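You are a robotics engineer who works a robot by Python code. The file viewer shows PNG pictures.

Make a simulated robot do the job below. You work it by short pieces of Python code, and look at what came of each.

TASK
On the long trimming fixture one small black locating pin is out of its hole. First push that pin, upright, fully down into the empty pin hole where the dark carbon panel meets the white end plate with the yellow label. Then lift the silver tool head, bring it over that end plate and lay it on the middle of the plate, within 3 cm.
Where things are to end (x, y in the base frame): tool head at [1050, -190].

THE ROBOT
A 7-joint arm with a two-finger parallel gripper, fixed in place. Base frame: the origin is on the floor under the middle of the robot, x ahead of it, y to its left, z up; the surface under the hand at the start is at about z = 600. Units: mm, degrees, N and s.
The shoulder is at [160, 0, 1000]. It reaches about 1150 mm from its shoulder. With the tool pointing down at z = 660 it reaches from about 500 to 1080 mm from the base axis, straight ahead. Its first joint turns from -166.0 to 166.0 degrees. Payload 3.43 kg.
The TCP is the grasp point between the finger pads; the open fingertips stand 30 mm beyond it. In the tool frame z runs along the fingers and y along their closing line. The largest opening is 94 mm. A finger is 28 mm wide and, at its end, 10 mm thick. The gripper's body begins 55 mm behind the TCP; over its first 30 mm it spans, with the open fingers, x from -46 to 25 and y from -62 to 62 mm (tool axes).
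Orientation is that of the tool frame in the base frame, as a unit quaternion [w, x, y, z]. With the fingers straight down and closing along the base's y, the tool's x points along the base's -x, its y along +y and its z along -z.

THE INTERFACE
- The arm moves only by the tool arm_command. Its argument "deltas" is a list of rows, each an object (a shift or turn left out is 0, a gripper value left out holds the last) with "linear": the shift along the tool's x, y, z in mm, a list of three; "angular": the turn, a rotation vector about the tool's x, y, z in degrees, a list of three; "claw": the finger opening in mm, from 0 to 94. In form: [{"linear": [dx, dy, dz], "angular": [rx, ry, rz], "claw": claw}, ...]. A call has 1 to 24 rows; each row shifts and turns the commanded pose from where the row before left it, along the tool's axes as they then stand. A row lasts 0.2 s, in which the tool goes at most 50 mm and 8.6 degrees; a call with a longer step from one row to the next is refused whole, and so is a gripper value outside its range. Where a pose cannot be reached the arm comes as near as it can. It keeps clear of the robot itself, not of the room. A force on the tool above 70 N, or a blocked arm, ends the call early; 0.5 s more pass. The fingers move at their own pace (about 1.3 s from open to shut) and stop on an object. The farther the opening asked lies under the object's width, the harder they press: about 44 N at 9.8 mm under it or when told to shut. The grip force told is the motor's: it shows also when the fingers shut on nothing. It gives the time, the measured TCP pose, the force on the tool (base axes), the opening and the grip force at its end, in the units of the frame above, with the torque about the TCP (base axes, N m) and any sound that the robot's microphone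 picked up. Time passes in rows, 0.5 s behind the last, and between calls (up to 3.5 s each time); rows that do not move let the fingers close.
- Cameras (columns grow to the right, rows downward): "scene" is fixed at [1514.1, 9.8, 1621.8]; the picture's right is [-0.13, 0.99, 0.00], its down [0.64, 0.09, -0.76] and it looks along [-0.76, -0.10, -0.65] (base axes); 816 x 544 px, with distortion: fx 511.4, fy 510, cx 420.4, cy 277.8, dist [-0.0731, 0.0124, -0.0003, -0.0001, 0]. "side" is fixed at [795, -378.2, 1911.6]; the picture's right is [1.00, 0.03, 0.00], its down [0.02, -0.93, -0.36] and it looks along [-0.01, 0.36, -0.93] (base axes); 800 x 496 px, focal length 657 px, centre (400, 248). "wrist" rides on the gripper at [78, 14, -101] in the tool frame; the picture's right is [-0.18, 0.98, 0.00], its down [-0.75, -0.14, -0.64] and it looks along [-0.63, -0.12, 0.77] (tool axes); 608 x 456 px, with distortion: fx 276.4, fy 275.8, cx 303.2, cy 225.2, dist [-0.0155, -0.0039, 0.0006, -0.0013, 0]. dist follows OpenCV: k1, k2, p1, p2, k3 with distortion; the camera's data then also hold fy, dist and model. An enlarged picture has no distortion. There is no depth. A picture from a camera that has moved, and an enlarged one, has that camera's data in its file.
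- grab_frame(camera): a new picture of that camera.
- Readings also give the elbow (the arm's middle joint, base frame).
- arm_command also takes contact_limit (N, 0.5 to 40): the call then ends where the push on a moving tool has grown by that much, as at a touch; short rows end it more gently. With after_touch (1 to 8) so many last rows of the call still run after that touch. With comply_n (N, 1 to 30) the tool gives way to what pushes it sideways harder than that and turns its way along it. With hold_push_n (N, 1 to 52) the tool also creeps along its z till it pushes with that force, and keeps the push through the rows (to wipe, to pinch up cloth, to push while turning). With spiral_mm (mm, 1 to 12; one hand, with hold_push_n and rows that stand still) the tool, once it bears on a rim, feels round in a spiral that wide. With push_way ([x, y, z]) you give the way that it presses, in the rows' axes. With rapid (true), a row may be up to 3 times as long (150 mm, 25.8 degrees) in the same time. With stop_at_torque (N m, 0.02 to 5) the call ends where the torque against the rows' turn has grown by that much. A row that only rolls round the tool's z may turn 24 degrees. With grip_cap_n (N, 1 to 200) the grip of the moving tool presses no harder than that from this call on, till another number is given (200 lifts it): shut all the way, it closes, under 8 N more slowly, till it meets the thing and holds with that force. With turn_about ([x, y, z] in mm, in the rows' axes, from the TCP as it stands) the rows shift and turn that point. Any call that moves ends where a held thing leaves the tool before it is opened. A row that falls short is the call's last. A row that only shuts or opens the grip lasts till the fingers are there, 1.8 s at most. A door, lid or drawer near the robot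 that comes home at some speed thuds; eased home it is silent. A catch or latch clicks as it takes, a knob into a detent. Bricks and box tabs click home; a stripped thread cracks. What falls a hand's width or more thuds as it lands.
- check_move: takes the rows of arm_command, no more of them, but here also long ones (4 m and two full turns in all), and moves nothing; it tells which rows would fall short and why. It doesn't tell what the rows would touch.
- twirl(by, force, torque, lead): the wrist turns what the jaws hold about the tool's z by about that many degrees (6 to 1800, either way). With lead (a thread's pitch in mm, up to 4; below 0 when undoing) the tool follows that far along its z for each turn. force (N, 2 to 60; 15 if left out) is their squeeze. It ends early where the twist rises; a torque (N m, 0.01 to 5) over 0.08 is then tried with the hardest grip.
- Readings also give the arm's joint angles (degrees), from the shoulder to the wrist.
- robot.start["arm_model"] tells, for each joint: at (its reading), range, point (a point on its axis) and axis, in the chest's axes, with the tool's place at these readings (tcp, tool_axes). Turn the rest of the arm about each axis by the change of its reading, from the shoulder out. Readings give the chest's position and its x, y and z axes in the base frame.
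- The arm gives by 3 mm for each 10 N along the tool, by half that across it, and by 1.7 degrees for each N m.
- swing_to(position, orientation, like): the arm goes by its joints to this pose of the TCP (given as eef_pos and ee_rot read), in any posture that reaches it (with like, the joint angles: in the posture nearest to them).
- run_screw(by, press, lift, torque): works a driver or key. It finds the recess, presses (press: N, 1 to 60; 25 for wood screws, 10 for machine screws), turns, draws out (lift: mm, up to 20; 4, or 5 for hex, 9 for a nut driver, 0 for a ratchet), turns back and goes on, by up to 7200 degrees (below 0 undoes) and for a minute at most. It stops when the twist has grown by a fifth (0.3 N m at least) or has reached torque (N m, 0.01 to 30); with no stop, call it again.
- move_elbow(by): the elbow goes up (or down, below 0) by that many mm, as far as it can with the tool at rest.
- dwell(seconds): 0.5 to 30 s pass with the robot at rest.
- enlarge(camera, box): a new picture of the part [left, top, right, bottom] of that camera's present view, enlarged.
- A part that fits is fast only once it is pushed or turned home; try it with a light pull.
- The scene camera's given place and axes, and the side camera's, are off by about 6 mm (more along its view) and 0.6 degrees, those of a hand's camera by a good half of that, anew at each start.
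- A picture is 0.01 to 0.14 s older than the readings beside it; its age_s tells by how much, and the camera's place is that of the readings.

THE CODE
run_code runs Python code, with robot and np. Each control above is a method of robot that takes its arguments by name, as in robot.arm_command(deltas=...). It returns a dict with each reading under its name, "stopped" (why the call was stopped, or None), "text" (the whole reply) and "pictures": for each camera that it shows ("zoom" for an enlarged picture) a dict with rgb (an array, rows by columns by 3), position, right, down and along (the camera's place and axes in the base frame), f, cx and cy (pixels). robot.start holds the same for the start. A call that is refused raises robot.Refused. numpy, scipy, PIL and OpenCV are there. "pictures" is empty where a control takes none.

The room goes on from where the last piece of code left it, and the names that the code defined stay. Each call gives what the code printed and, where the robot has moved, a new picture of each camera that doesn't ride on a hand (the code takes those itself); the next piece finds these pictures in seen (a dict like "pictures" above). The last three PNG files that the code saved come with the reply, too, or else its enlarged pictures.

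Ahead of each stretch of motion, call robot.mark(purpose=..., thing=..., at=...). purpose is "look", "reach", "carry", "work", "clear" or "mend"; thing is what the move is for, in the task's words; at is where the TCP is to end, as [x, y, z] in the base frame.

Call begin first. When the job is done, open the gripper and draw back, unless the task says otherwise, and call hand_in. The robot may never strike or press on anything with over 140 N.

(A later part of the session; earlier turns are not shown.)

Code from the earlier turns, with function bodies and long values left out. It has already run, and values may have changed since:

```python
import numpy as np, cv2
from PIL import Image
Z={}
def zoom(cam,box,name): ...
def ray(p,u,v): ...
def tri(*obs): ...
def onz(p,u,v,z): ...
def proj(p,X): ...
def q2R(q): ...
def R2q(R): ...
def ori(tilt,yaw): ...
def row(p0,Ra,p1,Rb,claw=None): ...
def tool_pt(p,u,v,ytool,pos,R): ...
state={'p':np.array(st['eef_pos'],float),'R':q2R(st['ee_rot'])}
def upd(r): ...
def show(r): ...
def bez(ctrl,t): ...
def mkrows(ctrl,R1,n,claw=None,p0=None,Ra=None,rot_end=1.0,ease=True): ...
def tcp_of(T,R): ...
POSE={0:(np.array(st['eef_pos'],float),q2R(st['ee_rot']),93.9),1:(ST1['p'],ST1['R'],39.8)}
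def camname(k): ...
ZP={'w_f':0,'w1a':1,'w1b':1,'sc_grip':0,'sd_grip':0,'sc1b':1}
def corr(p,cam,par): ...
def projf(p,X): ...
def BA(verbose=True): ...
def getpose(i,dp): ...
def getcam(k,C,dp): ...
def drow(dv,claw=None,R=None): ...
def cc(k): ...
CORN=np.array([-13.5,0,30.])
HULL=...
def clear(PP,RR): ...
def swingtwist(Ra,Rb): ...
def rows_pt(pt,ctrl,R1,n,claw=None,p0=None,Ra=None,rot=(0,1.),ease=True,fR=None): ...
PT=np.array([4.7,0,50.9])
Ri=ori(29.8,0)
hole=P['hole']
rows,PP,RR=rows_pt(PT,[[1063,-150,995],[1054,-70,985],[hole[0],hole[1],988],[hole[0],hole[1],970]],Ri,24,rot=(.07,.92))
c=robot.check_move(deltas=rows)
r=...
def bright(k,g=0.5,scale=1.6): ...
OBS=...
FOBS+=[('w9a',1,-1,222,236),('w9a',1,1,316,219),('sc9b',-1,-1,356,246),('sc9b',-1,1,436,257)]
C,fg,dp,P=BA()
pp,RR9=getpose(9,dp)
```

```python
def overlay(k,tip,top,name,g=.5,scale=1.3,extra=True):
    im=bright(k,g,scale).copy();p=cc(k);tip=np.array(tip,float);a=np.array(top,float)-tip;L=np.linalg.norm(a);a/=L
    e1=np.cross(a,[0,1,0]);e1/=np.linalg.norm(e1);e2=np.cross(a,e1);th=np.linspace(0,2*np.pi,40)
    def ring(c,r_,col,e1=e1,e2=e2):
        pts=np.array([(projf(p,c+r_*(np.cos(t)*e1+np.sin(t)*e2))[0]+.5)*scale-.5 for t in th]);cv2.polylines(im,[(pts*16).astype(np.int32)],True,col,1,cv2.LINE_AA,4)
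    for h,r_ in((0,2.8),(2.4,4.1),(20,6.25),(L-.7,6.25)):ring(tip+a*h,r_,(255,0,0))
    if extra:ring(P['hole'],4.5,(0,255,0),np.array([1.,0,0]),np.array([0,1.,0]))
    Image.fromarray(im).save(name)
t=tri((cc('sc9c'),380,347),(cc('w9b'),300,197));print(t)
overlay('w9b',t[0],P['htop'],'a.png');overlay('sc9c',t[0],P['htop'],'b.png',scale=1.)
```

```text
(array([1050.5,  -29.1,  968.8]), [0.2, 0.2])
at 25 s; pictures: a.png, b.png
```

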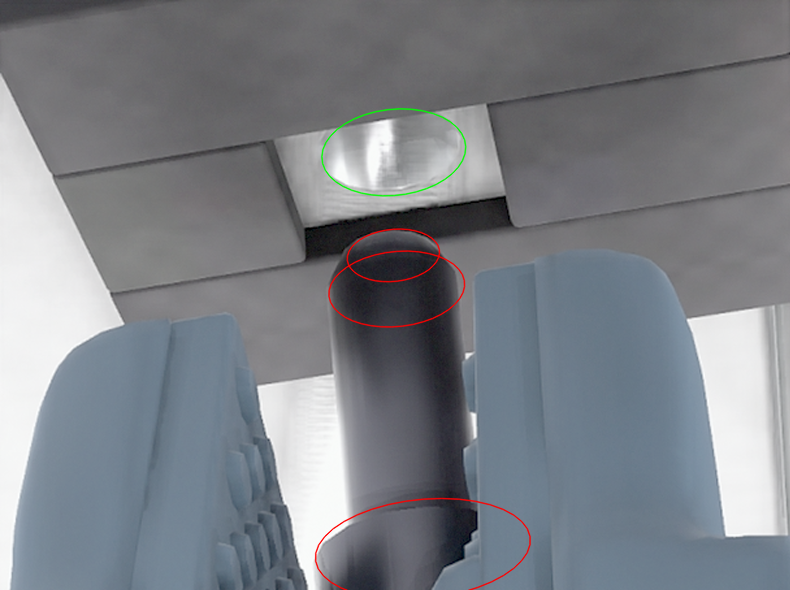

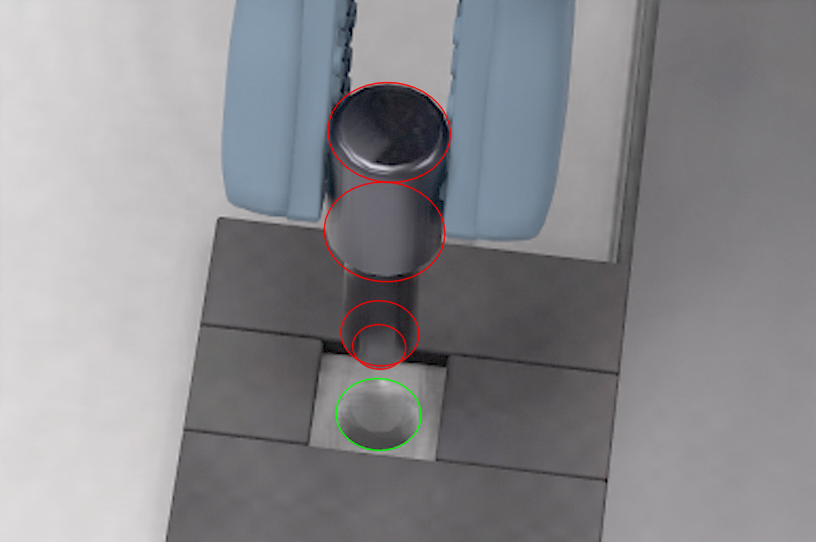

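```python
robot.mark(purpose='work',thing='black locating pin',at=[float(x) for x in state['p']+[2.2,.3,-18.8]])
rows=[drow([1.4,.2,-1.5]),drow([.8,.1,-2.5]),drow([0,0,-2.5]),drow([0,0,-2]),drow([0,0,-2]),drow([0,0,-2]),drow([0,0,-2.2]),drow([0,0,-2.2]),drow([0,0,-1.9])]
r=upd(robot.arm_command(deltas=rows,contact_limit=6));show(r)
POSE[10]=(state['p'].copy(),state['R'].copy(),r['finger_gap'])
zoom('wrist',[235,105,375,225],'w10a');ZP['w10a']=10
zoom('scene',[420,384,456,416],'sc10c');ZP['sc10c']=10
zoom('side',[535,225,610,287],'sd10b');ZP['sd10b']=10
Image.fromarray(bright('w10a',.5,1.3)).save('w10a.png');Image.fromarray(bright('sc10c',.6,1)).save('sc10c.png')
```

```text
{'time_s': 27.3, 'eef_pos': [1031.9, -28.8, 996.1], 'ee_rot': [0.262, -0.005, 0.965, 0.0], 'force': [-0.2, 0.3, -0.1], 'ft_torque': [-0.02, -0.03, 0.05], 'finger_gap': 11.4, 'finger_force': 19.3, 'joint angles': [-1.3, 41.1, -5.7, 77.4, 9.2, 31.6, -8.9], 'stopped': None}
w10a (454, 608, 3) {'position': array([ 912.2,  -16.5, 1044.1]), 'right': array([0.1533, 0.984 , 0.0911]), 'down': array([ 0.3275, -0.1376,  0.9348]), 'along': array([ 0.9323, -0.1134, -0.3434]), 'f': 1037.7, 'cx': 296.5, 'cy': 454.9, 'age_s': 0.042}
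sc10c (542, 816, 3) {'position': array([1514.1,    9.8, 1621.8]), 'right': array([-0.1323,  0.9912,  0.    ]), 'down': array([ 0.6413,  0.0856, -0.7625]), 'along': array([-0.7558, -0.1009, -0.647 ]), 'f': 7396.7, 'cx': 152.3, 'cy': -1509.7, 'age_s': 0.03}
sd10b (496, 800, 3) {'position': array([ 795. , -378.2, 1911.6]), 'right': array([0.9997, 0.025 , 0.    ]), 'down': array([ 0.0233, -0.9308, -0.3648]), 'along': array([-0.0091,  0.3647, -0.9311]), 'f': 5255.3, 'cx': -980.0, 'cy': 184.0, 'age_s': 0.028}
at 27 s; pictures: scene, side, sd10b.png, w10a.png, sc10c.png
```

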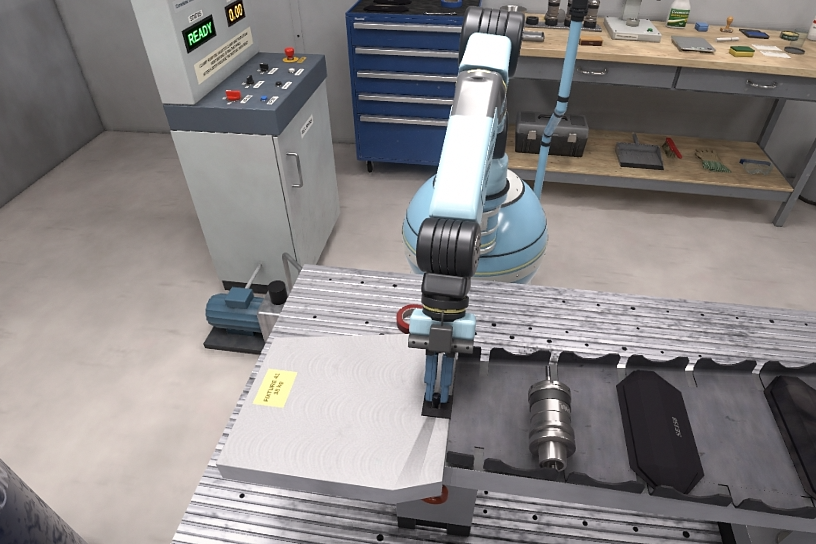

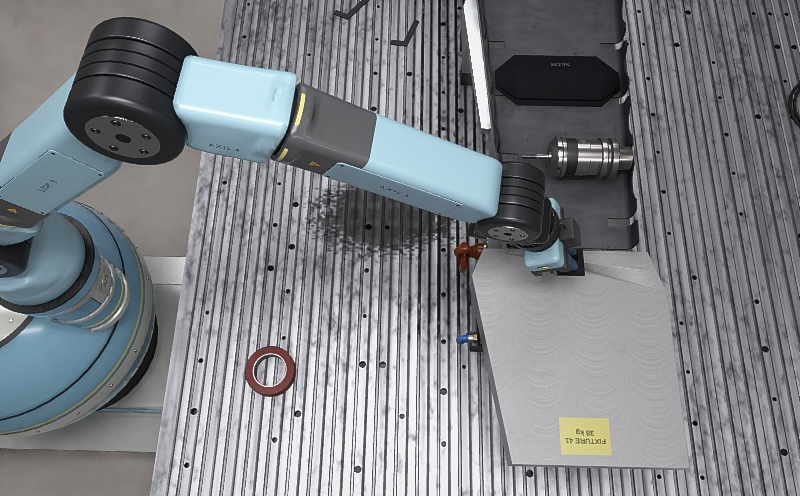

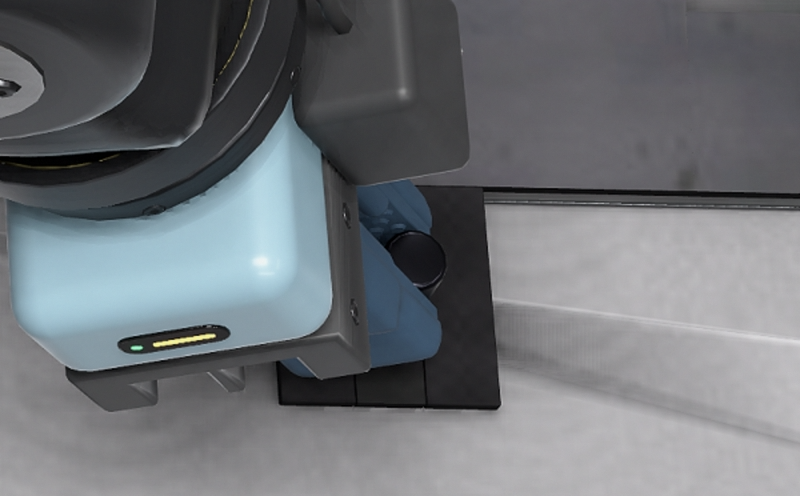

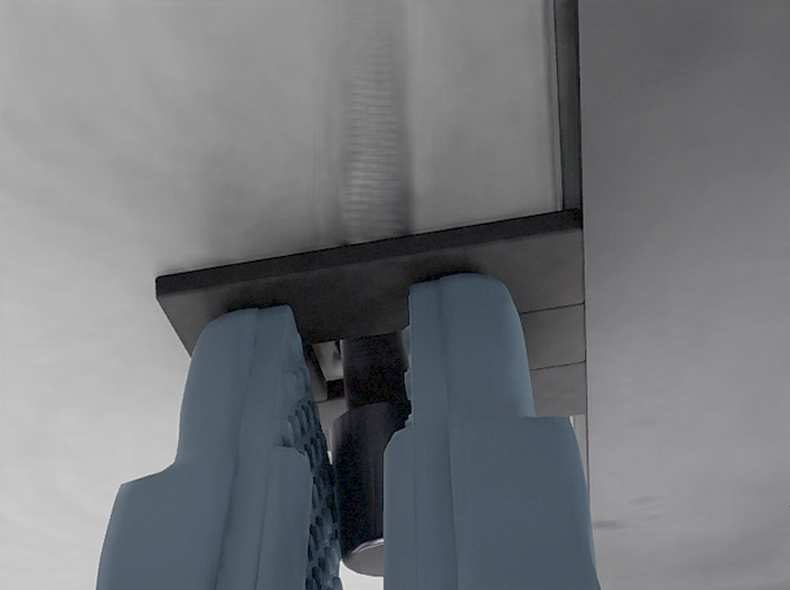

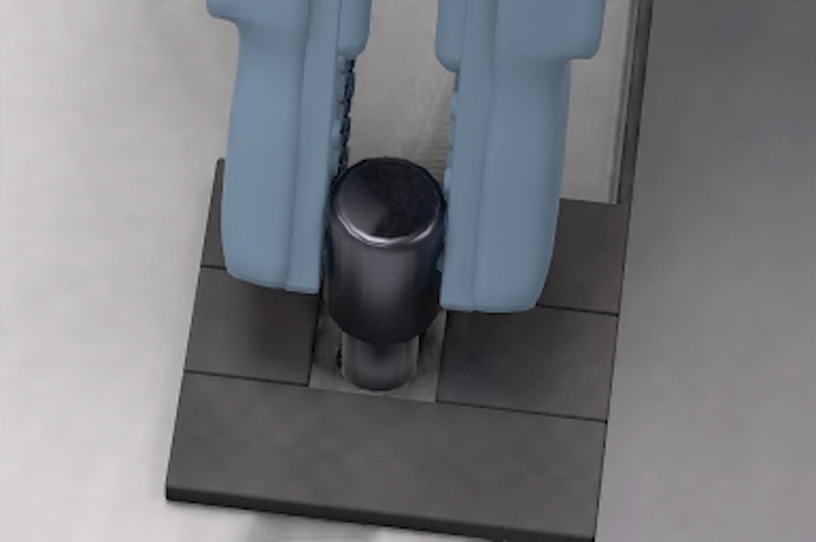

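```python
TIP=np.array([0,0,30.])
Rv=ori(0,0)
hole=P['hole'].copy()
rows,PP,RR=rows_pt(TIP,[[1048,hole[1],995],[hole[0],hole[1],997]],Rv,9,claw=22,rot=(.08,1))
for i,(p_,R_) in enumerate(zip(PP[1:],RR[1:])):
    zc=min((p_+R_@np.array([x,0,30]))[2] for x in(-14,14))
    if zc>992:rows[i]['claw']=0.
    print((p_+R_@TIP).round(1),round(zc,1),rows[i]['claw'])
rows=[{'claw':22}]+rows
c=robot.check_move(deltas=rows);print(c['text'],clear(PP,RR))
if 'every row' in c['text']:
    robot.mark(purpose='work',thing='black locating pin',at=[float(hole[0]),float(hole[1]),1006.5])
    r=upd(robot.arm_command(deltas=rows));show(r);print(r['text'][-200:])
    POSE[11]=(state['p'].copy(),state['R'].copy(),r['finger_gap'])
    zoom('wrist',[225,85,385,215],'w11a');ZP['w11a']=11
    zoom('scene',[414,376,462,418],'sc11c');ZP['sc11c']=11
    Image.fromarray(bright('w11a',.5,1.3)).save('w11a.png');Image.fromarray(bright('sc11c',.6,1)).save('sc11c.png')
```

```text
[1047.1  -28.7  971.4] 964.3 22.0
[1047.3  -28.7  974.3] 967.6 22.0
[1047.5  -28.7  978.5] 972.9 22.0
[1047.9  -28.7  982.6] 978.2 22.0
[1048.5  -28.7  986.8] 983.6 22.0
[1049.3  -28.7  990.9] 988.9 22.0
[1050.6  -28.7  994.5] 993.5 0.0
[1051.9  -28.7  996.5] 996.2 0.0
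[1052.7  -28.7  997. ] 997.0 0.0
every row is in reach {'tip': (np.float64(963.1), 0), 'body': (np.float64(1030.7), 0), 'box': (np.float64(1066.8), 0), 'cam': (np.float64(1018.1), 0), 'pin': (np.float64(949.8), 0), 'wrist-head axis': np.float64(245.7), 'max ext': np.float64(922.8)}
{'time_s': 30.2, 'eef_pos': [1051.8, -29.2, 1027.2], 'ee_rot': [-0.002, 0.004, 1.0, -0.002], 'force': [-0.4, 0.4, -0.9], 'ft_torque': [-0.01, -0.01, 0.01], 'finger_gap': 0.5, 'finger_force': 0.0, 'joint angles': [-0.4, 59.1, -7.6, 34.7, 6.4, 86.6, -3.6], 'stopped': None}
-3.6]
elbow: [608.8, -5.4, 1222.0]
joints allow a turn about the tool's z of: [180.0, -180.0]
chest position: [161.2, 0.0, 998.0]
chest axes: [[1.0, 0.0, -0.0009], [0.0, 1.0, 0.0], [0.0009, 0.0, 1.0]]
w11a (454, 608, 3) {'position': array([ 974.4,  -13.7, 1125.8]), 'right': array([ 1.911e-01,  9.816e-01, -7.000e-04]), 'down': array([ 0.7554, -0.1467,  0.6386]), 'along': array([ 0.6267, -0.1226, -0.7696]), 'f': 956.2, 'cx': 297.0, 'cy': 489.7, 'age_s': 0.032}
sc11c (542, 816, 3) {'position': array([1514.1,    9.8, 1621.8]), 'right': array([-0.1323,  0.9912,  0.    ]), 'down': array([ 0.6413,  0.0856, -0.7625]), 'along': array([-0.7558, -0.1009, -0.647 ]), 'f': 6481.6, 'cx': 183.3, 'cy': -1251.4, 'age_s': 0.054}
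at 30 s; pictures: scene, side, w11a.png, sc11c.png
```

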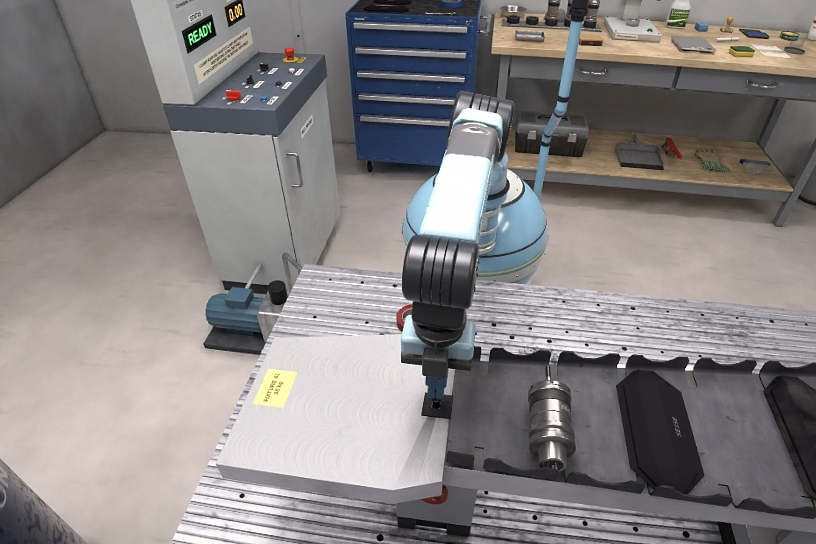

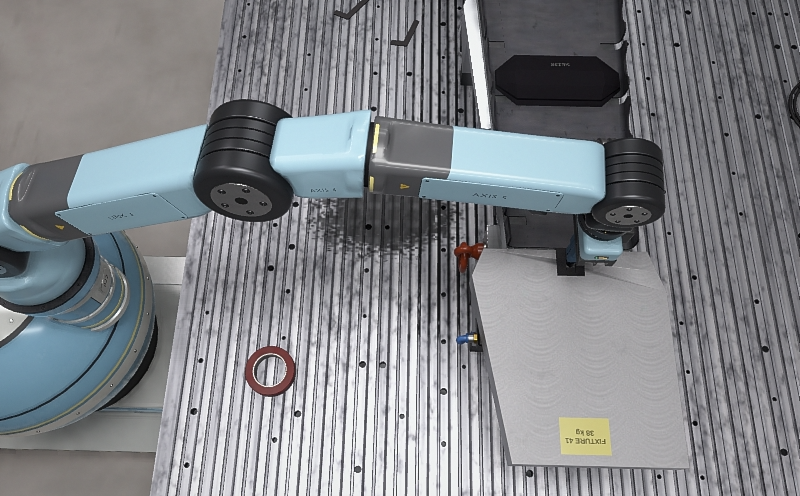

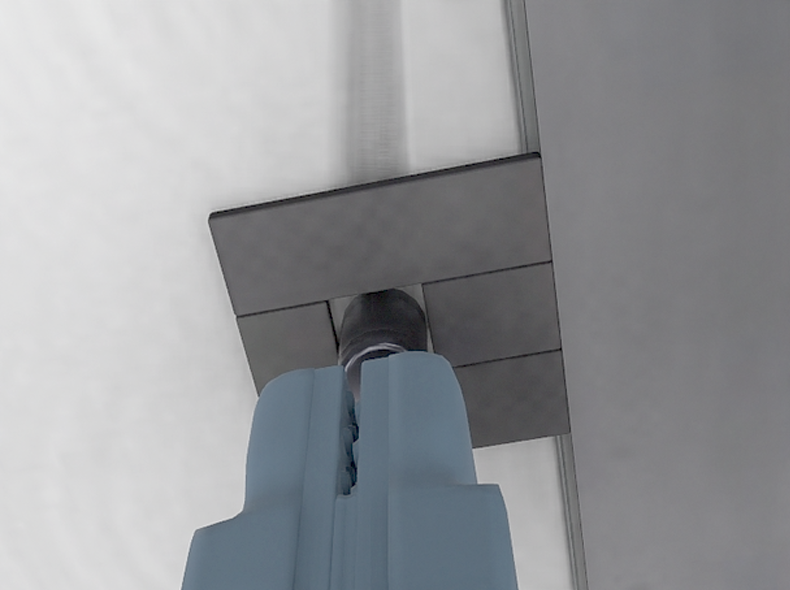

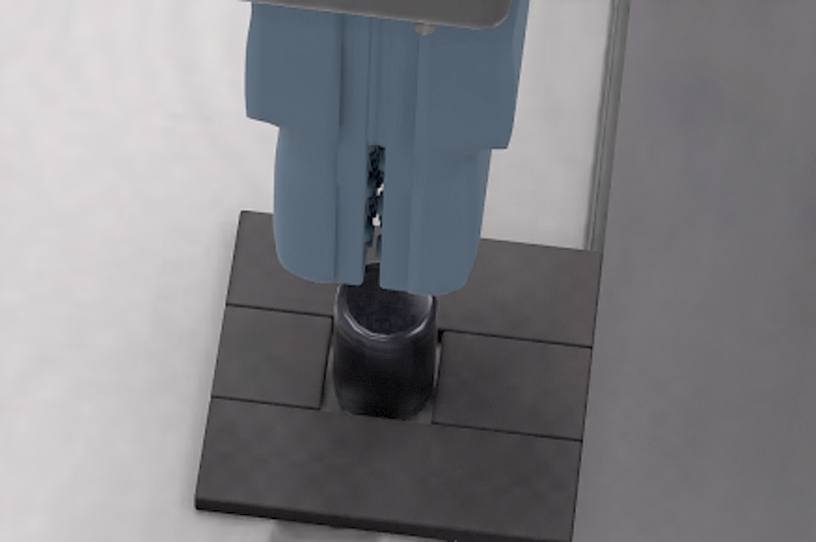

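```python
def top_z(k,u,v):
    p=getcam(k,C,dp);o,d=ray(p,u,v);t=(hole[0]-o[0])/d[0];return (o+t*d).round(1)
print('pin top now',top_z('sc11c',386,302))
rows=[drow([.4,.2,-5]),drow([.3,.1,-5]),drow([0,0,-4])]+[drow([0,0,-2])]*8
r=upd(robot.arm_command(deltas=rows,contact_limit=20));show(r);print(r['text'][-300:])
POSE[12]=(state['p'].copy(),state['R'].copy(),r['finger_gap'])
zoom('wrist',[225,105,385,235],'w12a');ZP['w12a']=12
zoom('scene',[414,376,462,418],'sc12c');ZP['sc12c']=12
Image.fromarray(bright('w12a',.5,1.3)).save('w12a.png');Image.fromarray(bright('sc12c',.6,1)).save('sc12c.png')
```

```text
pin top now [1052.7  -28.5  976.4]
{'time_s': 32.9, 'eef_pos': [1052.2, -28.4, 1007.2], 'ee_rot': [0.001, 0.003, 1.0, -0.001], 'force': [0.3, 0.8, 16.7], 'ft_torque': [0.03, -0.05, -0.01], 'finger_gap': 0.6, 'finger_force': 0.0, 'joint angles': [-0.5, 59.2, -7.5, 37.3, 6.4, 83.7, -3.7], 'stopped': None}
: [0.03, -0.05, -0.01]
finger_gap: 0.6
finger_force: 0.0
joint angles: [-0.5, 59.2, -7.5, 37.3, 6.4, 83.7, -3.7]
elbow: [607.5, -2.5, 1217.9]
joints allow a turn about the tool's z of: [180.0, -180.0]
chest position: [159.9, 0.3, 997.6]
chest axes: [[1.0, 0.0, 0.0], [0.0, 1.0, 0.0], [0.0, 0.0, 1.0]]
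w12a (454, 608, 3) {'position': array([ 975.4,  -14.7, 1107.3]), 'right': array([ 0.1893,  0.9819, -0.0012]), 'down': array([ 0.7512, -0.144 ,  0.6442]), 'along': array([ 0.6324, -0.1229, -0.7648]), 'f': 958.6, 'cx': 296.9, 'cy': 420.3, 'age_s': 0.023}
sc12c (542, 816, 3) {'position': array([1514.1,    9.8, 1621.8]), 'right': array([-0.1323,  0.9912,  0.    ]), 'down': array([ 0.6413,  0.0856, -0.7625]), 'along': array([-0.7558, -0.1009, -0.647 ]), 'f': 6481.6, 'cx': 183.3, 'cy': -1251.4, 'age_s': 0.045}
at 33 s; pictures: scene, side, w12a.png, sc12c.png
```

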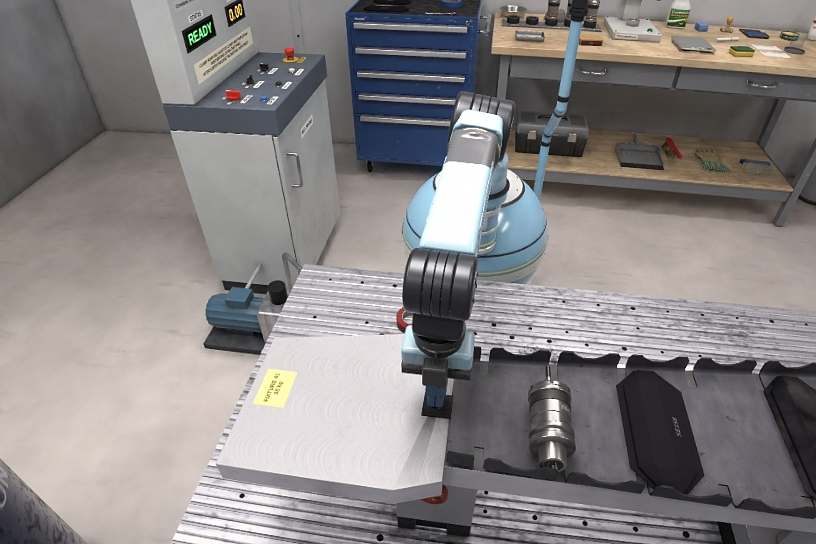

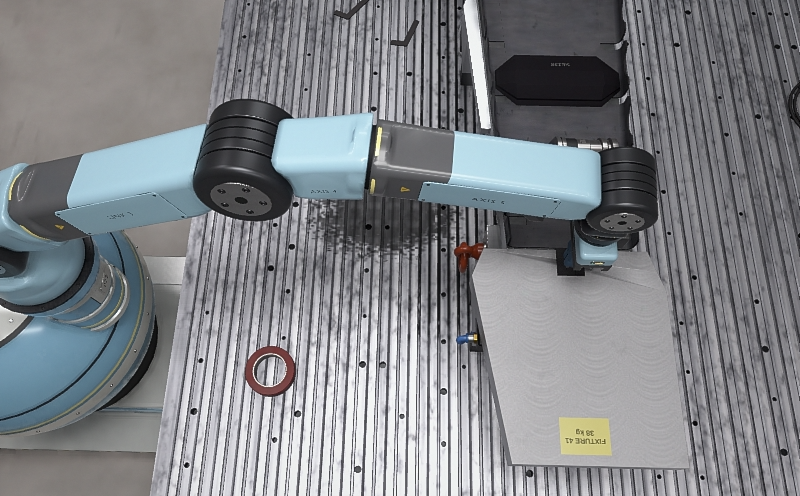

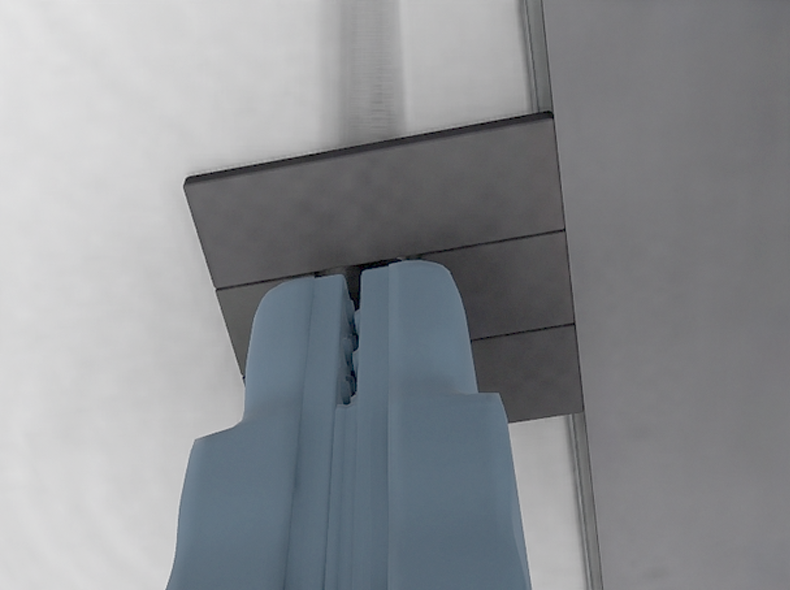

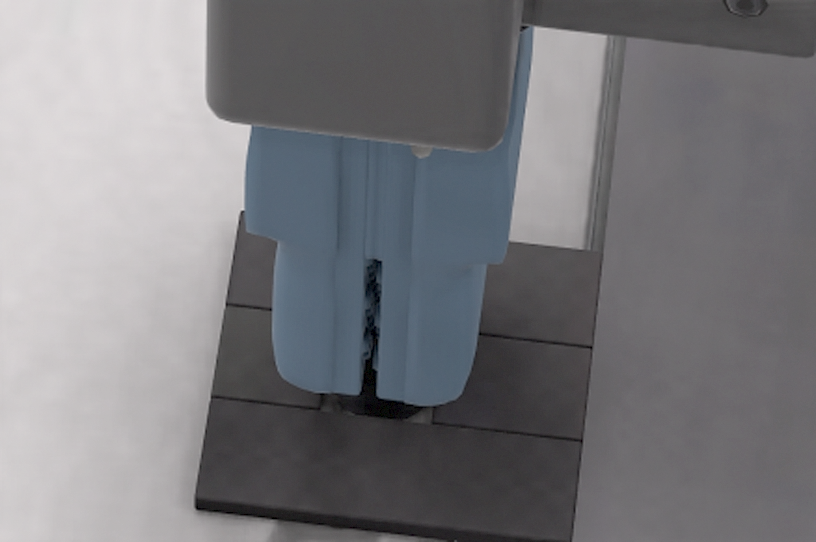

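```python
p=cc('sd_tool')
for n,a,b in [('nutfront',(288,143),(281,323)),('nutback',(332,146),(322,323)),('band_end',(381,150),(371,319)),('steel_a',(392,154),(380,316)),('steel_mid',(438,157),(432,316)),('steel_b',(474,158),(468,316)),('flange_a',(487,148),(478,328)),('flange_b',(560,149),(552,329)),('hsk_a',(585,186),(578,293)),('hsk_b',(626,189),(622,291))]:
    o,d1=ray(p,*a);o,d2=ray(p,*b);dm=(d1+d2)/np.linalg.norm(d1+d2);t=(994.7-o[2])/dm[2]
    print(n,(o+t*dm).round(1),'dia',round(t*np.linalg.norm(d1-d2),1))
print('back',tri((cc('sc_tool'),398,440),(cc('sd_tool'),628,240)))
print('tip2',tri((cc('sc_tool'),376,106),(cc('sd_tool'),204,231)))
print('floor slot',tri((cc('sc_tool'),383,112),(cc('sd_tool'),122,220)), tri((cc('sc_tool'),413,114),(cc('sd_tool'),122,220)))
for n,a,b in [('c_far',(76,389),(617,473)),('c_near',(231,57),(266,466)),('c3',(701,72),(208,38))]:
    print(n,tri((cc('sc_plate'),*a),(cc('sd_plate'),*b)))
zoom('scene',[505,400,605,490],'sc_t2')
zoom('scene',[505,350,605,430],'sc_t3')
```

```text
nutfront [1031.7  138.9  994.7] dia 62.7
nutback [1046.6  138.7  994.7] dia 61.7
band_end [1063.8  139.1  994.7] dia 58.9
steel_a [1067.4  138.9  994.7] dia 56.5
steel_mid [1084.6  138.7  994.7] dia 55.4
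steel_b [1097.2  138.8  994.7] dia 55.0
flange_a [1101.2  138.5  994.7] dia 62.7
flange_b [1127.   138.7  994.7] dia 62.7
hsk_a [1136.   138.8  994.7] dia 37.3
hsk_b [1150.9  138.9  994.7] dia 35.5
back (array([1151.7,  138.3,  996.3]), [0.2, 0.2])
tip2 (array([1003.3,  138.7,  995.4]), [0.1, 0.1])
floor slot (array([981. , 152. , 968.8]), [5.3, 5.3]) (array([980.5, 160.3, 964.7]), [0.2, 0.2])
c_far (array([1195.4, -324.9,  959. ]), [0.5, 0.5])
c_near (array([ 951.7, -325.9,  960.6]), [0.0, 0.0])
c3 (array([919.4,  -7. , 959.6]), [0.2, 0.2])
sc_t2 (542, 816, 3) {'position': array([1514.1,    9.8, 1621.8]), 'right': array([-0.1323,  0.9912,  0.    ]), 'down': array([ 0.6413,  0.0856, -0.7625]), 'along': array([-0.7558, -0.1009, -0.647 ]), 'f': 2937.9, 'cx': -379.1, 'cy': -708.6, 'age_s': 0.045}
sc_t3 (542, 816, 3) {'position': array([1514.1,    9.8, 1621.8]), 'right': array([-0.1323,  0.9912,  0.    ]), 'down': array([ 0.6413,  0.0856, -0.7625]), 'along': array([-0.7558, -0.1009, -0.647 ]), 'f': 3358.5, 'cx': -487.2, 'cy': -477.1, 'age_s': 0.045}
at 33 s; pictures: sc_t2.png, sc_t3.png
```

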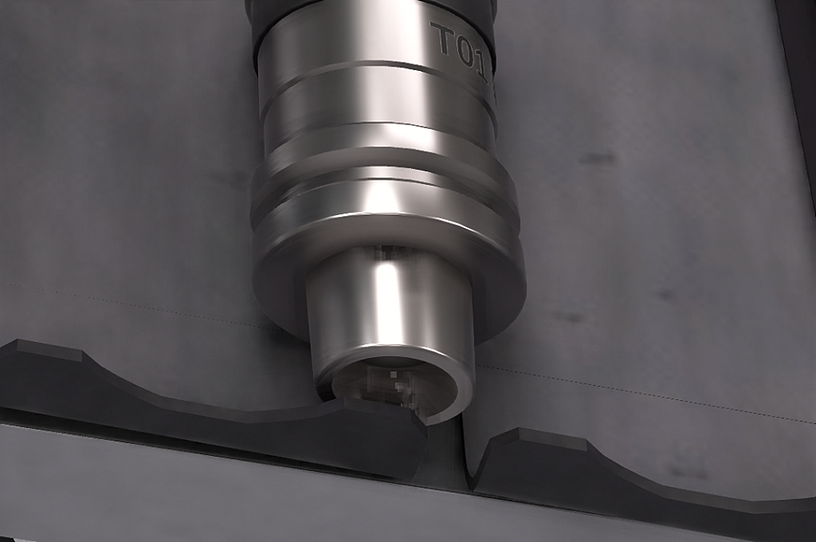

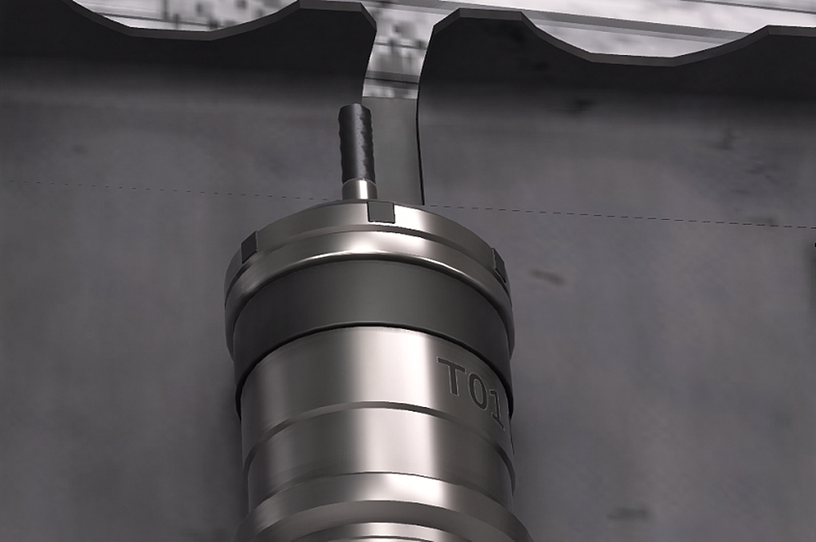

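```python
Rt=ori(10,0)
G=np.array([1081.3,138.8,995.3]);tcpG=G-9*Rt[:,2];tipG=tcpG+30*Rt[:,2]
pc=np.array([1052.5,-28.9,997.2])
def catrows(ctrls,R1,n,p0,Ra,pt,rot=(0,1),acc=2.5,dec=3.5):
    a=p0+Ra@pt;pts=[];ts=np.linspace(0,1,200)
    for c in ctrls:
        pts+=[bez([a]+list(c),t) for t in ts[(1 if pts else 0):]];a=np.array(c[-1],float)
    pts=np.array(pts);s=np.r_[0,np.cumsum(np.linalg.norm(np.diff(pts,axis=0),axis=1))];s/=s[-1]
    v=np.minimum(1,np.minimum((np.arange(n)+.7)/acc,(n-np.arange(n)-.3)/dec));u=np.r_[0,np.cumsum(v)]/v.sum()
    sl=swingtwist(Ra,R1);RR=[sl(float(np.clip((x-rot[0])/(rot[1]-rot[0]),0,1))) for x in u]
    PP=[np.array([np.interp(x,s,pts[:,k]) for k in range(3)])-R_@pt for x,R_ in zip(u,RR)]
    return [row(PP[i],RR[i],PP[i+1],RR[i+1]) for i in range(n)],PP,RR
A=tipG-48*Rt[:,2]
rows,PP,RR=catrows([[[1052.5,-28.9,1030],[1058,10,1048],[1064,70,1048]],[[1068,115,1048],A-22*Rt[:,2],A],[tipG]],Rt,18,pc,state['R'],TIP,rot=(.05,.45),dec=5)
for i,(p_,R_) in enumerate(zip(PP[1:],RR[1:])):
    if i>=2:rows[i]['claw']=90.
    t=p_+R_@TIP
    d=min(np.hypot(t[1]+y-138.8,t[2]-2.5+h-995.3) for y in(-55,-45,45,55) for h in np.arange(0,60,2))-31.5
    print(t.round(1),'clear',round(d,1))
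print(clear(PP,RR));print(robot.check_move(deltas=rows)['text'])
```

```text
[1052.6  -28.9  972.5] clear 81.2
[1052.7  -27.7  985.4] clear 80.0
[1053.3  -23.  1003.7] clear 75.4
[1054.5  -13.6 1020.1] clear 68.5
[1.0563e+03 3.0000e-01 1.0327e+03] clear 59.0
[1058.3   17.3 1040.9] clear 47.7
[1060.4   35.6 1045.5] clear 36.3
[1062.4   54.4 1047.5] clear 26.3
[1064.3   73.3 1048. ] clear 19.8
[1066.2   92.2 1047.5] clear 18.2
[1068.6  110.9 1045.6] clear 19.2
[1071.9  128.6 1039.9] clear 23.1
[1076.   138.6 1025.1] clear 21.0
[1079.1  138.8 1007.5] clear 14.5
[1081.6  138.8  993.7] clear 13.5
[1083.4  138.8  983.6] clear 13.5
[1084.5  138.8  977.2] clear 13.5
[1084.9  138.8  974.6] clear 13.5
{'tip': (np.float64(967.1), 0), 'body': (np.float64(1052.0), 0), 'box': (np.float64(1052.3), 0), 'cam': (np.float64(1071.0), 18), 'pin': (np.float64(946.3), 0), 'wrist-head axis': np.float64(212.0), 'max ext': np.float64(922.5)}
every row is in reach
at 33 s; pictures: scene, side
```

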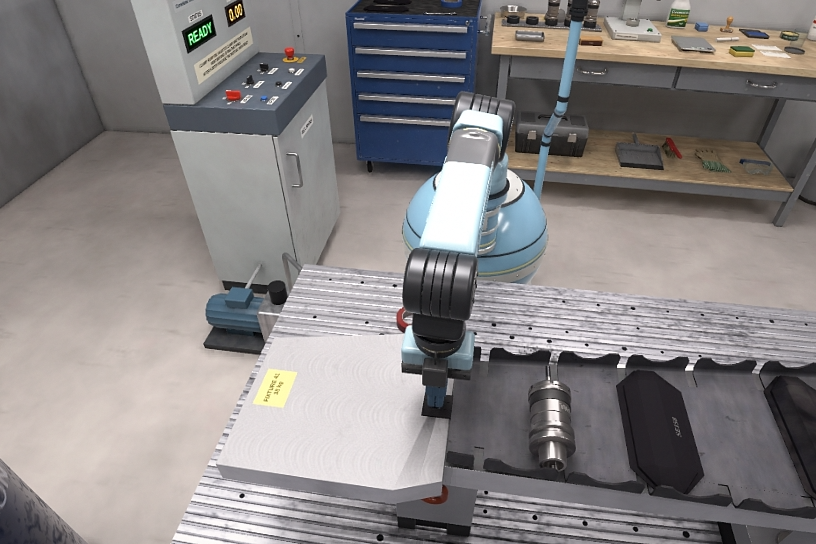

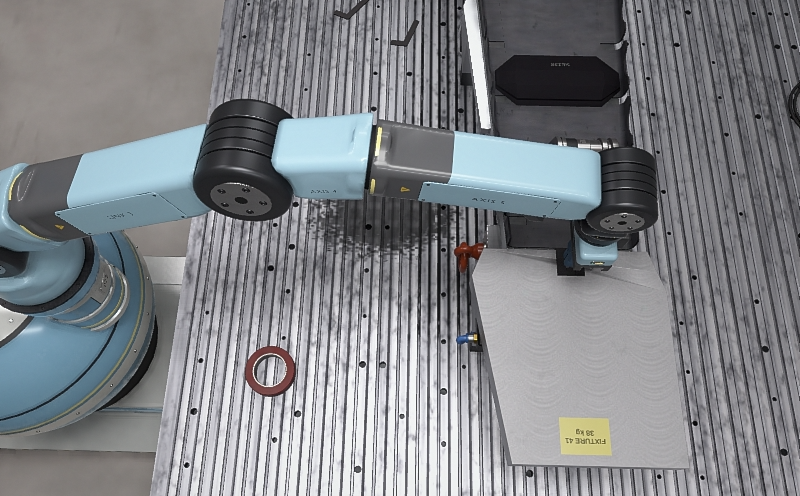

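```python
robot.mark(purpose='reach',thing='silver tool head',at=[float(x) for x in tcpG])
r=upd(robot.arm_command(deltas=rows,grip_cap_n=200));show(r);print(tcpG)
POSE[13]=(state['p'].copy(),state['R'].copy(),r['finger_gap'])
zoom('scene',[420,384,456,416],'sc13p')
zoom('wrist',[130,20,480,320],'w13a');ZP['w13a']=13
zoom('scene',[485,350,625,480],'sc13b');ZP['sc13b']=13
zoom('side',[545,243,595,283],'sd13p')
Image.fromarray(np.vstack([bright('sc13p',.6,1)[:,8:808],bright('sd13p',.6,1)])).save('pin13.png')
```

```text
{'time_s': 36.9, 'eef_pos': [1080.3, 139.1, 1004.3], 'ee_rot': [0.083, -0.001, 0.997, 0.001], 'force': [0.1, -0.6, -0.1], 'ft_torque': [-0.01, -0.02, -0.01], 'finger_gap': 90.3, 'finger_force': 0.0, 'joint angles': [-11.1, 60.0, -7.3, 36.3, 5.3, 74.4, 6.9], 'stopped': None}
[1079.7371664   138.8        1004.16326978]
sc13p (542, 816, 3) {'position': array([1514.1,    9.8, 1621.8]), 'right': array([-0.1323,  0.9912,  0.    ]), 'down': array([ 0.6413,  0.0856, -0.7625]), 'along': array([-0.7558, -0.1009, -0.647 ]), 'f': 7396.7, 'cx': 152.3, 'cy': -1509.7, 'age_s': 0.049}
w13a (454, 608, 3) {'position': array([ 985.7,  153.4, 1089.5]), 'right': array([0.1792, 0.9833, 0.0328]), 'down': array([ 0.6367, -0.1413,  0.758 ]), 'along': array([ 0.75  , -0.1149, -0.6514]), 'f': 409.8, 'cx': 300.1, 'cy': 312.0, 'age_s': 0.027}
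sc13b (542, 816, 3) {'position': array([1514.1,    9.8, 1621.8]), 'right': array([-0.1323,  0.9912,  0.    ]), 'down': array([ 0.6413,  0.0856, -0.7625]), 'along': array([-0.7558, -0.1009, -0.647 ]), 'f': 2053.3, 'cx': -142.7, 'cy': -291.8, 'age_s': 0.049}
sd13p (496, 800, 3) {'position': array([ 795. , -378.2, 1911.6]), 'right': array([0.9997, 0.025 , 0.    ]), 'down': array([ 0.0233, -0.9308, -0.3648]), 'along': array([-0.0091,  0.3647, -0.9311]), 'f': 8145.7, 'cx': -1708.0, 'cy': 62.0, 'age_s': 0.046}
at 37 s; pictures: scene, side, sc13b.png, sd13p.png, pin13.png
```

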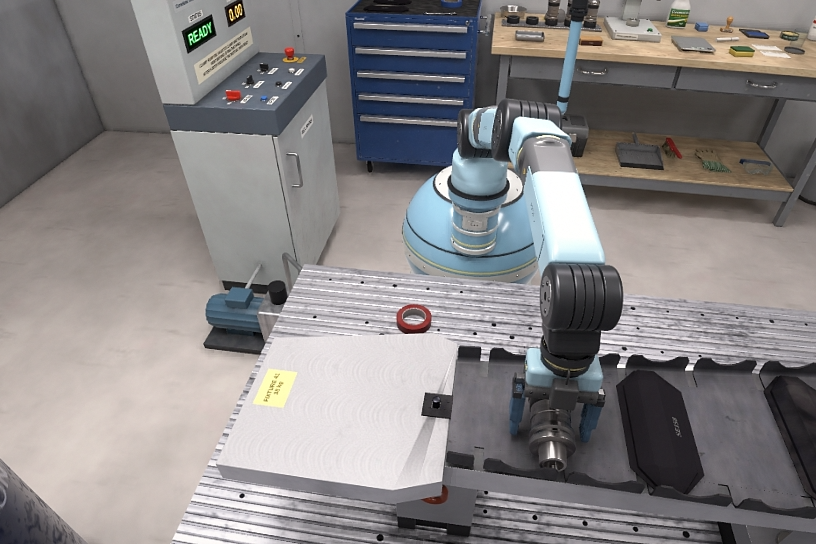

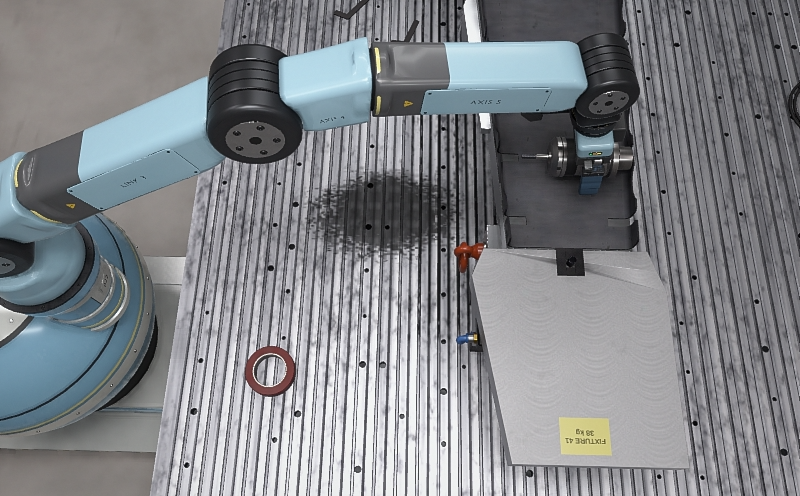

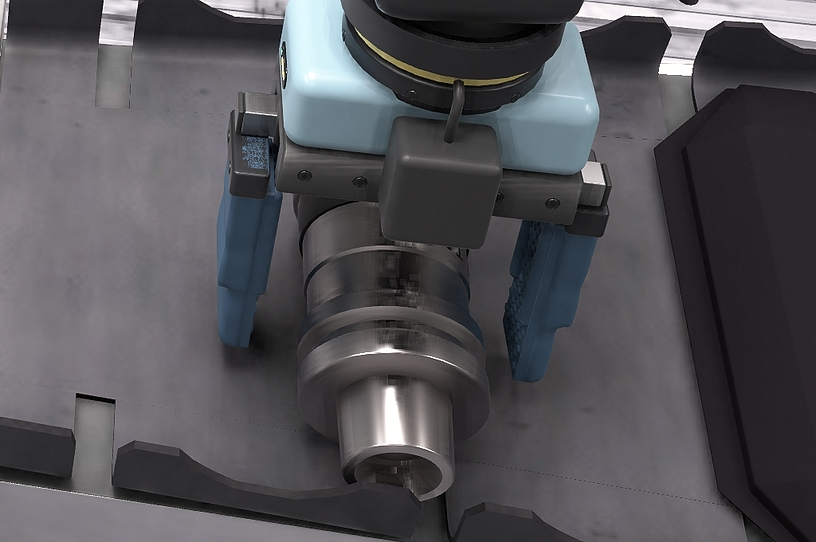

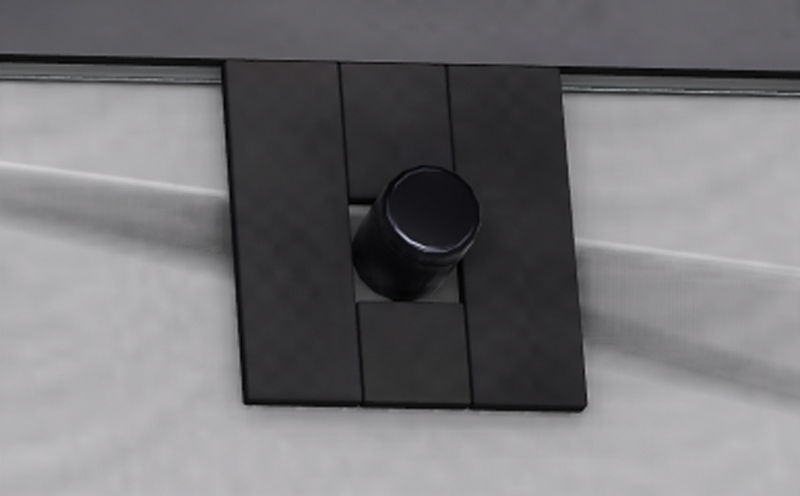

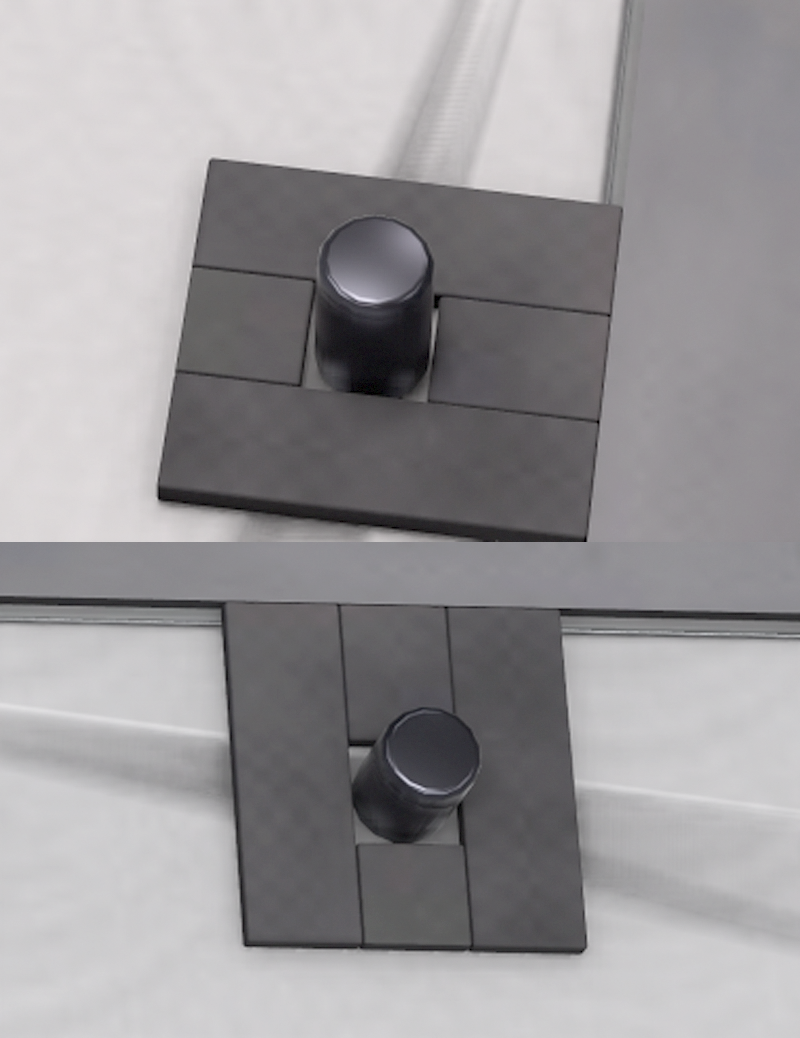

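```python
print('pin top',tri((cc('sc13p'),384,260),(cc('sd13p'),432,209)))
r=upd(robot.arm_command(deltas=[{'claw':0}],grip_cap_n=200));show(r)
POSE[14]=(state['p'].copy(),state['R'].copy(),r['finger_gap'])
zoom('wrist',[130,0,480,300],'w14a');ZP['w14a']=14
zoom('scene',[485,350,625,480],'sc14b');ZP['sc14b']=14
zoom('side',[500,105,660,215],'sd14b');ZP['sd14b']=14
```

```text
pin top (array([1052.6,  -28.5,  976.7]), [0.1, 0.1])
{'time_s': 38.1, 'eef_pos': [1080.0, 139.6, 1003.8], 'ee_rot': [0.082, -0.001, 0.997, 0.001], 'force': [0.6, 1.4, -0.1], 'ft_torque': [-0.06, -0.15, 0.02], 'finger_gap': 60.3, 'finger_force': 43.8, 'joint angles': [-11.1, 60.0, -7.3, 36.2, 5.2, 74.5, 6.9], 'stopped': None}
w14a (454, 608, 3) {'position': array([ 986. ,  154.2, 1088.9]), 'right': array([0.1793, 0.9833, 0.0301]), 'down': array([ 0.6381, -0.1395,  0.7573]), 'along': array([ 0.7488, -0.1165, -0.6524]), 'f': 408.6, 'cx': 300.0, 'cy': 342.5, 'age_s': 0.039}
sc14b (542, 816, 3) {'position': array([1514.1,    9.8, 1621.8]), 'right': array([-0.1323,  0.9912,  0.    ]), 'down': array([ 0.6413,  0.0856, -0.7625]), 'along': array([-0.7558, -0.1009, -0.647 ]), 'f': 2053.3, 'cx': -142.7, 'cy': -291.8, 'age_s': 0.028}
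sd14b (496, 800, 3) {'position': array([ 795. , -378.2, 1911.6]), 'right': array([0.9997, 0.025 , 0.    ]), 'down': array([ 0.0233, -0.9308, -0.3648]), 'along': array([-0.0091,  0.3647, -0.9311]), 'f': 2962.1, 'cx': -411.6, 'cy': 644.8, 'age_s': 0.025}
at 38 s; pictures: scene, side, w14a.png, sc14b.png, sd14b.png
```

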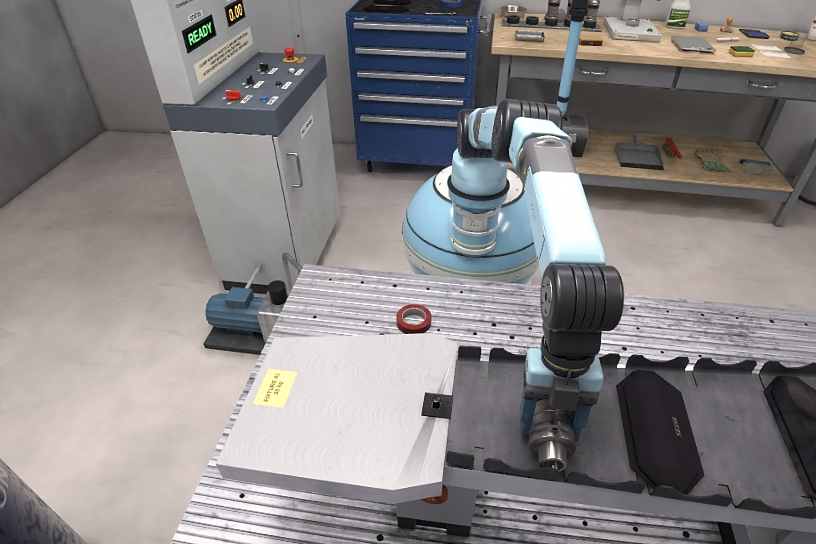

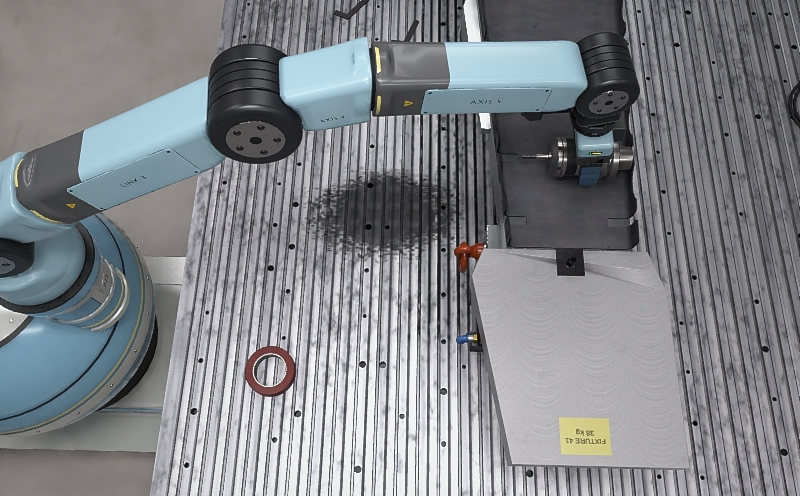

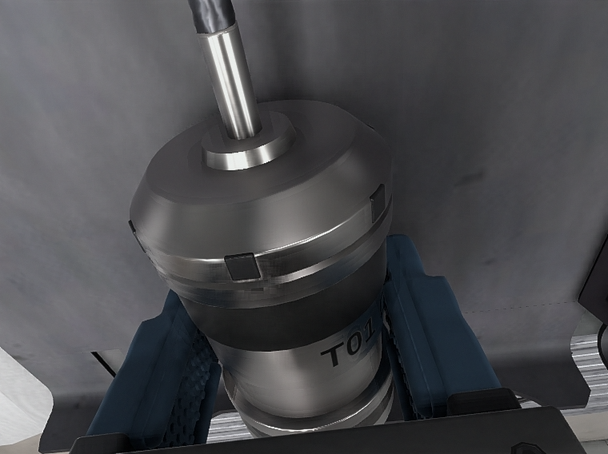

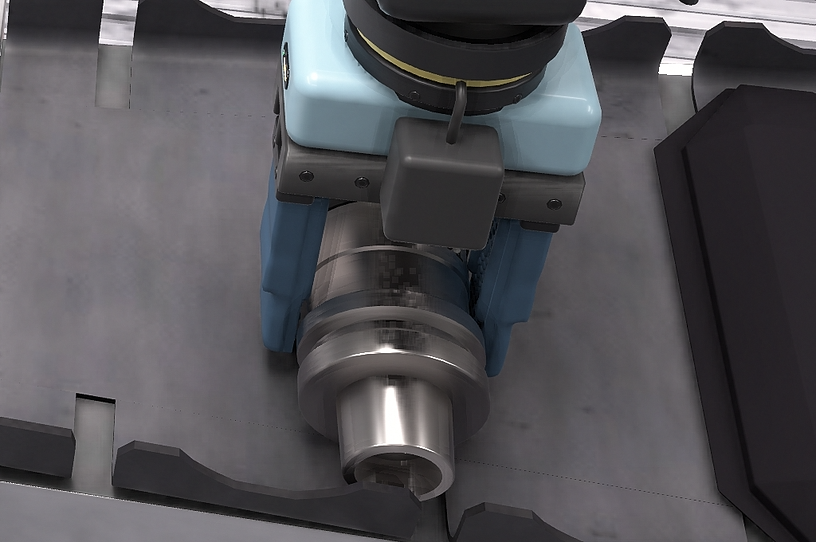

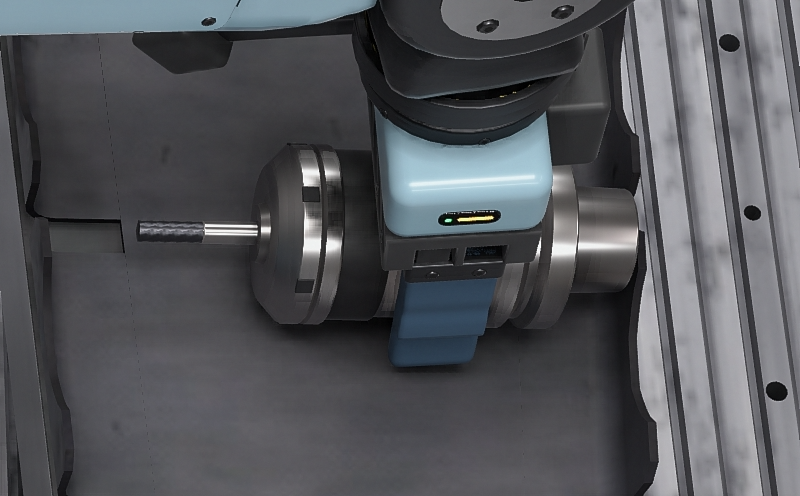

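```python
pG=state['p'].copy()
place=np.array([1080-24.,-190+0.8,1003.8-4.])
robot.mark(purpose='carry',thing='silver tool head',at=[float(x) for x in place])
rows,PP,RR=catrows([[pG+[-2,0,25],pG+[-12,-4,58]]],state['R'],7,pG,state['R'],np.zeros(3),acc=3,dec=2.5)
c=robot.check_move(deltas=rows);print(c['text'])
if 'every row' in c['text']:
    r=upd(robot.arm_command(deltas=rows));show(r);pcmd=PP[-1]
    POSE[15]=(state['p'].copy(),state['R'].copy(),r['finger_gap'])
    zoom('wrist',[130,0,480,300],'w15a');ZP['w15a']=15
    zoom('scene',[485,335,625,480],'sc15b');ZP['sc15b']=15
    zoom('side',[500,95,660,205],'sd15b');ZP['sd15b']=15
```

```text
every row is in reach
{'time_s': 40.7, 'eef_pos': [1069.3, 135.4, 1062.2], 'ee_rot': [0.082, -0.001, 0.997, 0.001], 'force': [0.7, 0.5, -15.0], 'ft_torque': [-0.01, 0.01, 0.01], 'finger_gap': 60.3, 'finger_force': 44.1, 'joint angles': [-10.9, 57.1, -7.2, 34.2, 5.0, 79.3, 6.8], 'stopped': None}
w15a (454, 608, 3) {'position': array([ 974.6,  148.5, 1149.2]), 'right': array([0.1793, 0.9833, 0.0305]), 'down': array([ 0.6382, -0.1399,  0.757 ]), 'along': array([ 0.7487, -0.1163, -0.6526]), 'f': 408.6, 'cx': 300.0, 'cy': 342.5, 'age_s': 0.048}
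sc15b (542, 816, 3) {'position': array([1514.1,    9.8, 1621.8]), 'right': array([-0.1323,  0.9912,  0.    ]), 'down': array([ 0.6413,  0.0856, -0.7625]), 'along': array([-0.7558, -0.1009, -0.647 ]), 'f': 1845.9, 'cx': -86.9, 'cy': -207.5, 'age_s': 0.036}
sd15b (496, 800, 3) {'position': array([ 795. , -378.2, 1911.6]), 'right': array([0.9997, 0.025 , 0.    ]), 'down': array([ 0.0233, -0.9308, -0.3648]), 'along': array([-0.0091,  0.3647, -0.9311]), 'f': 2962.1, 'cx': -411.6, 'cy': 689.9, 'age_s': 0.034}
at 41 s; pictures: scene, side, w15a.png, sc15b.png, sd15b.png
```

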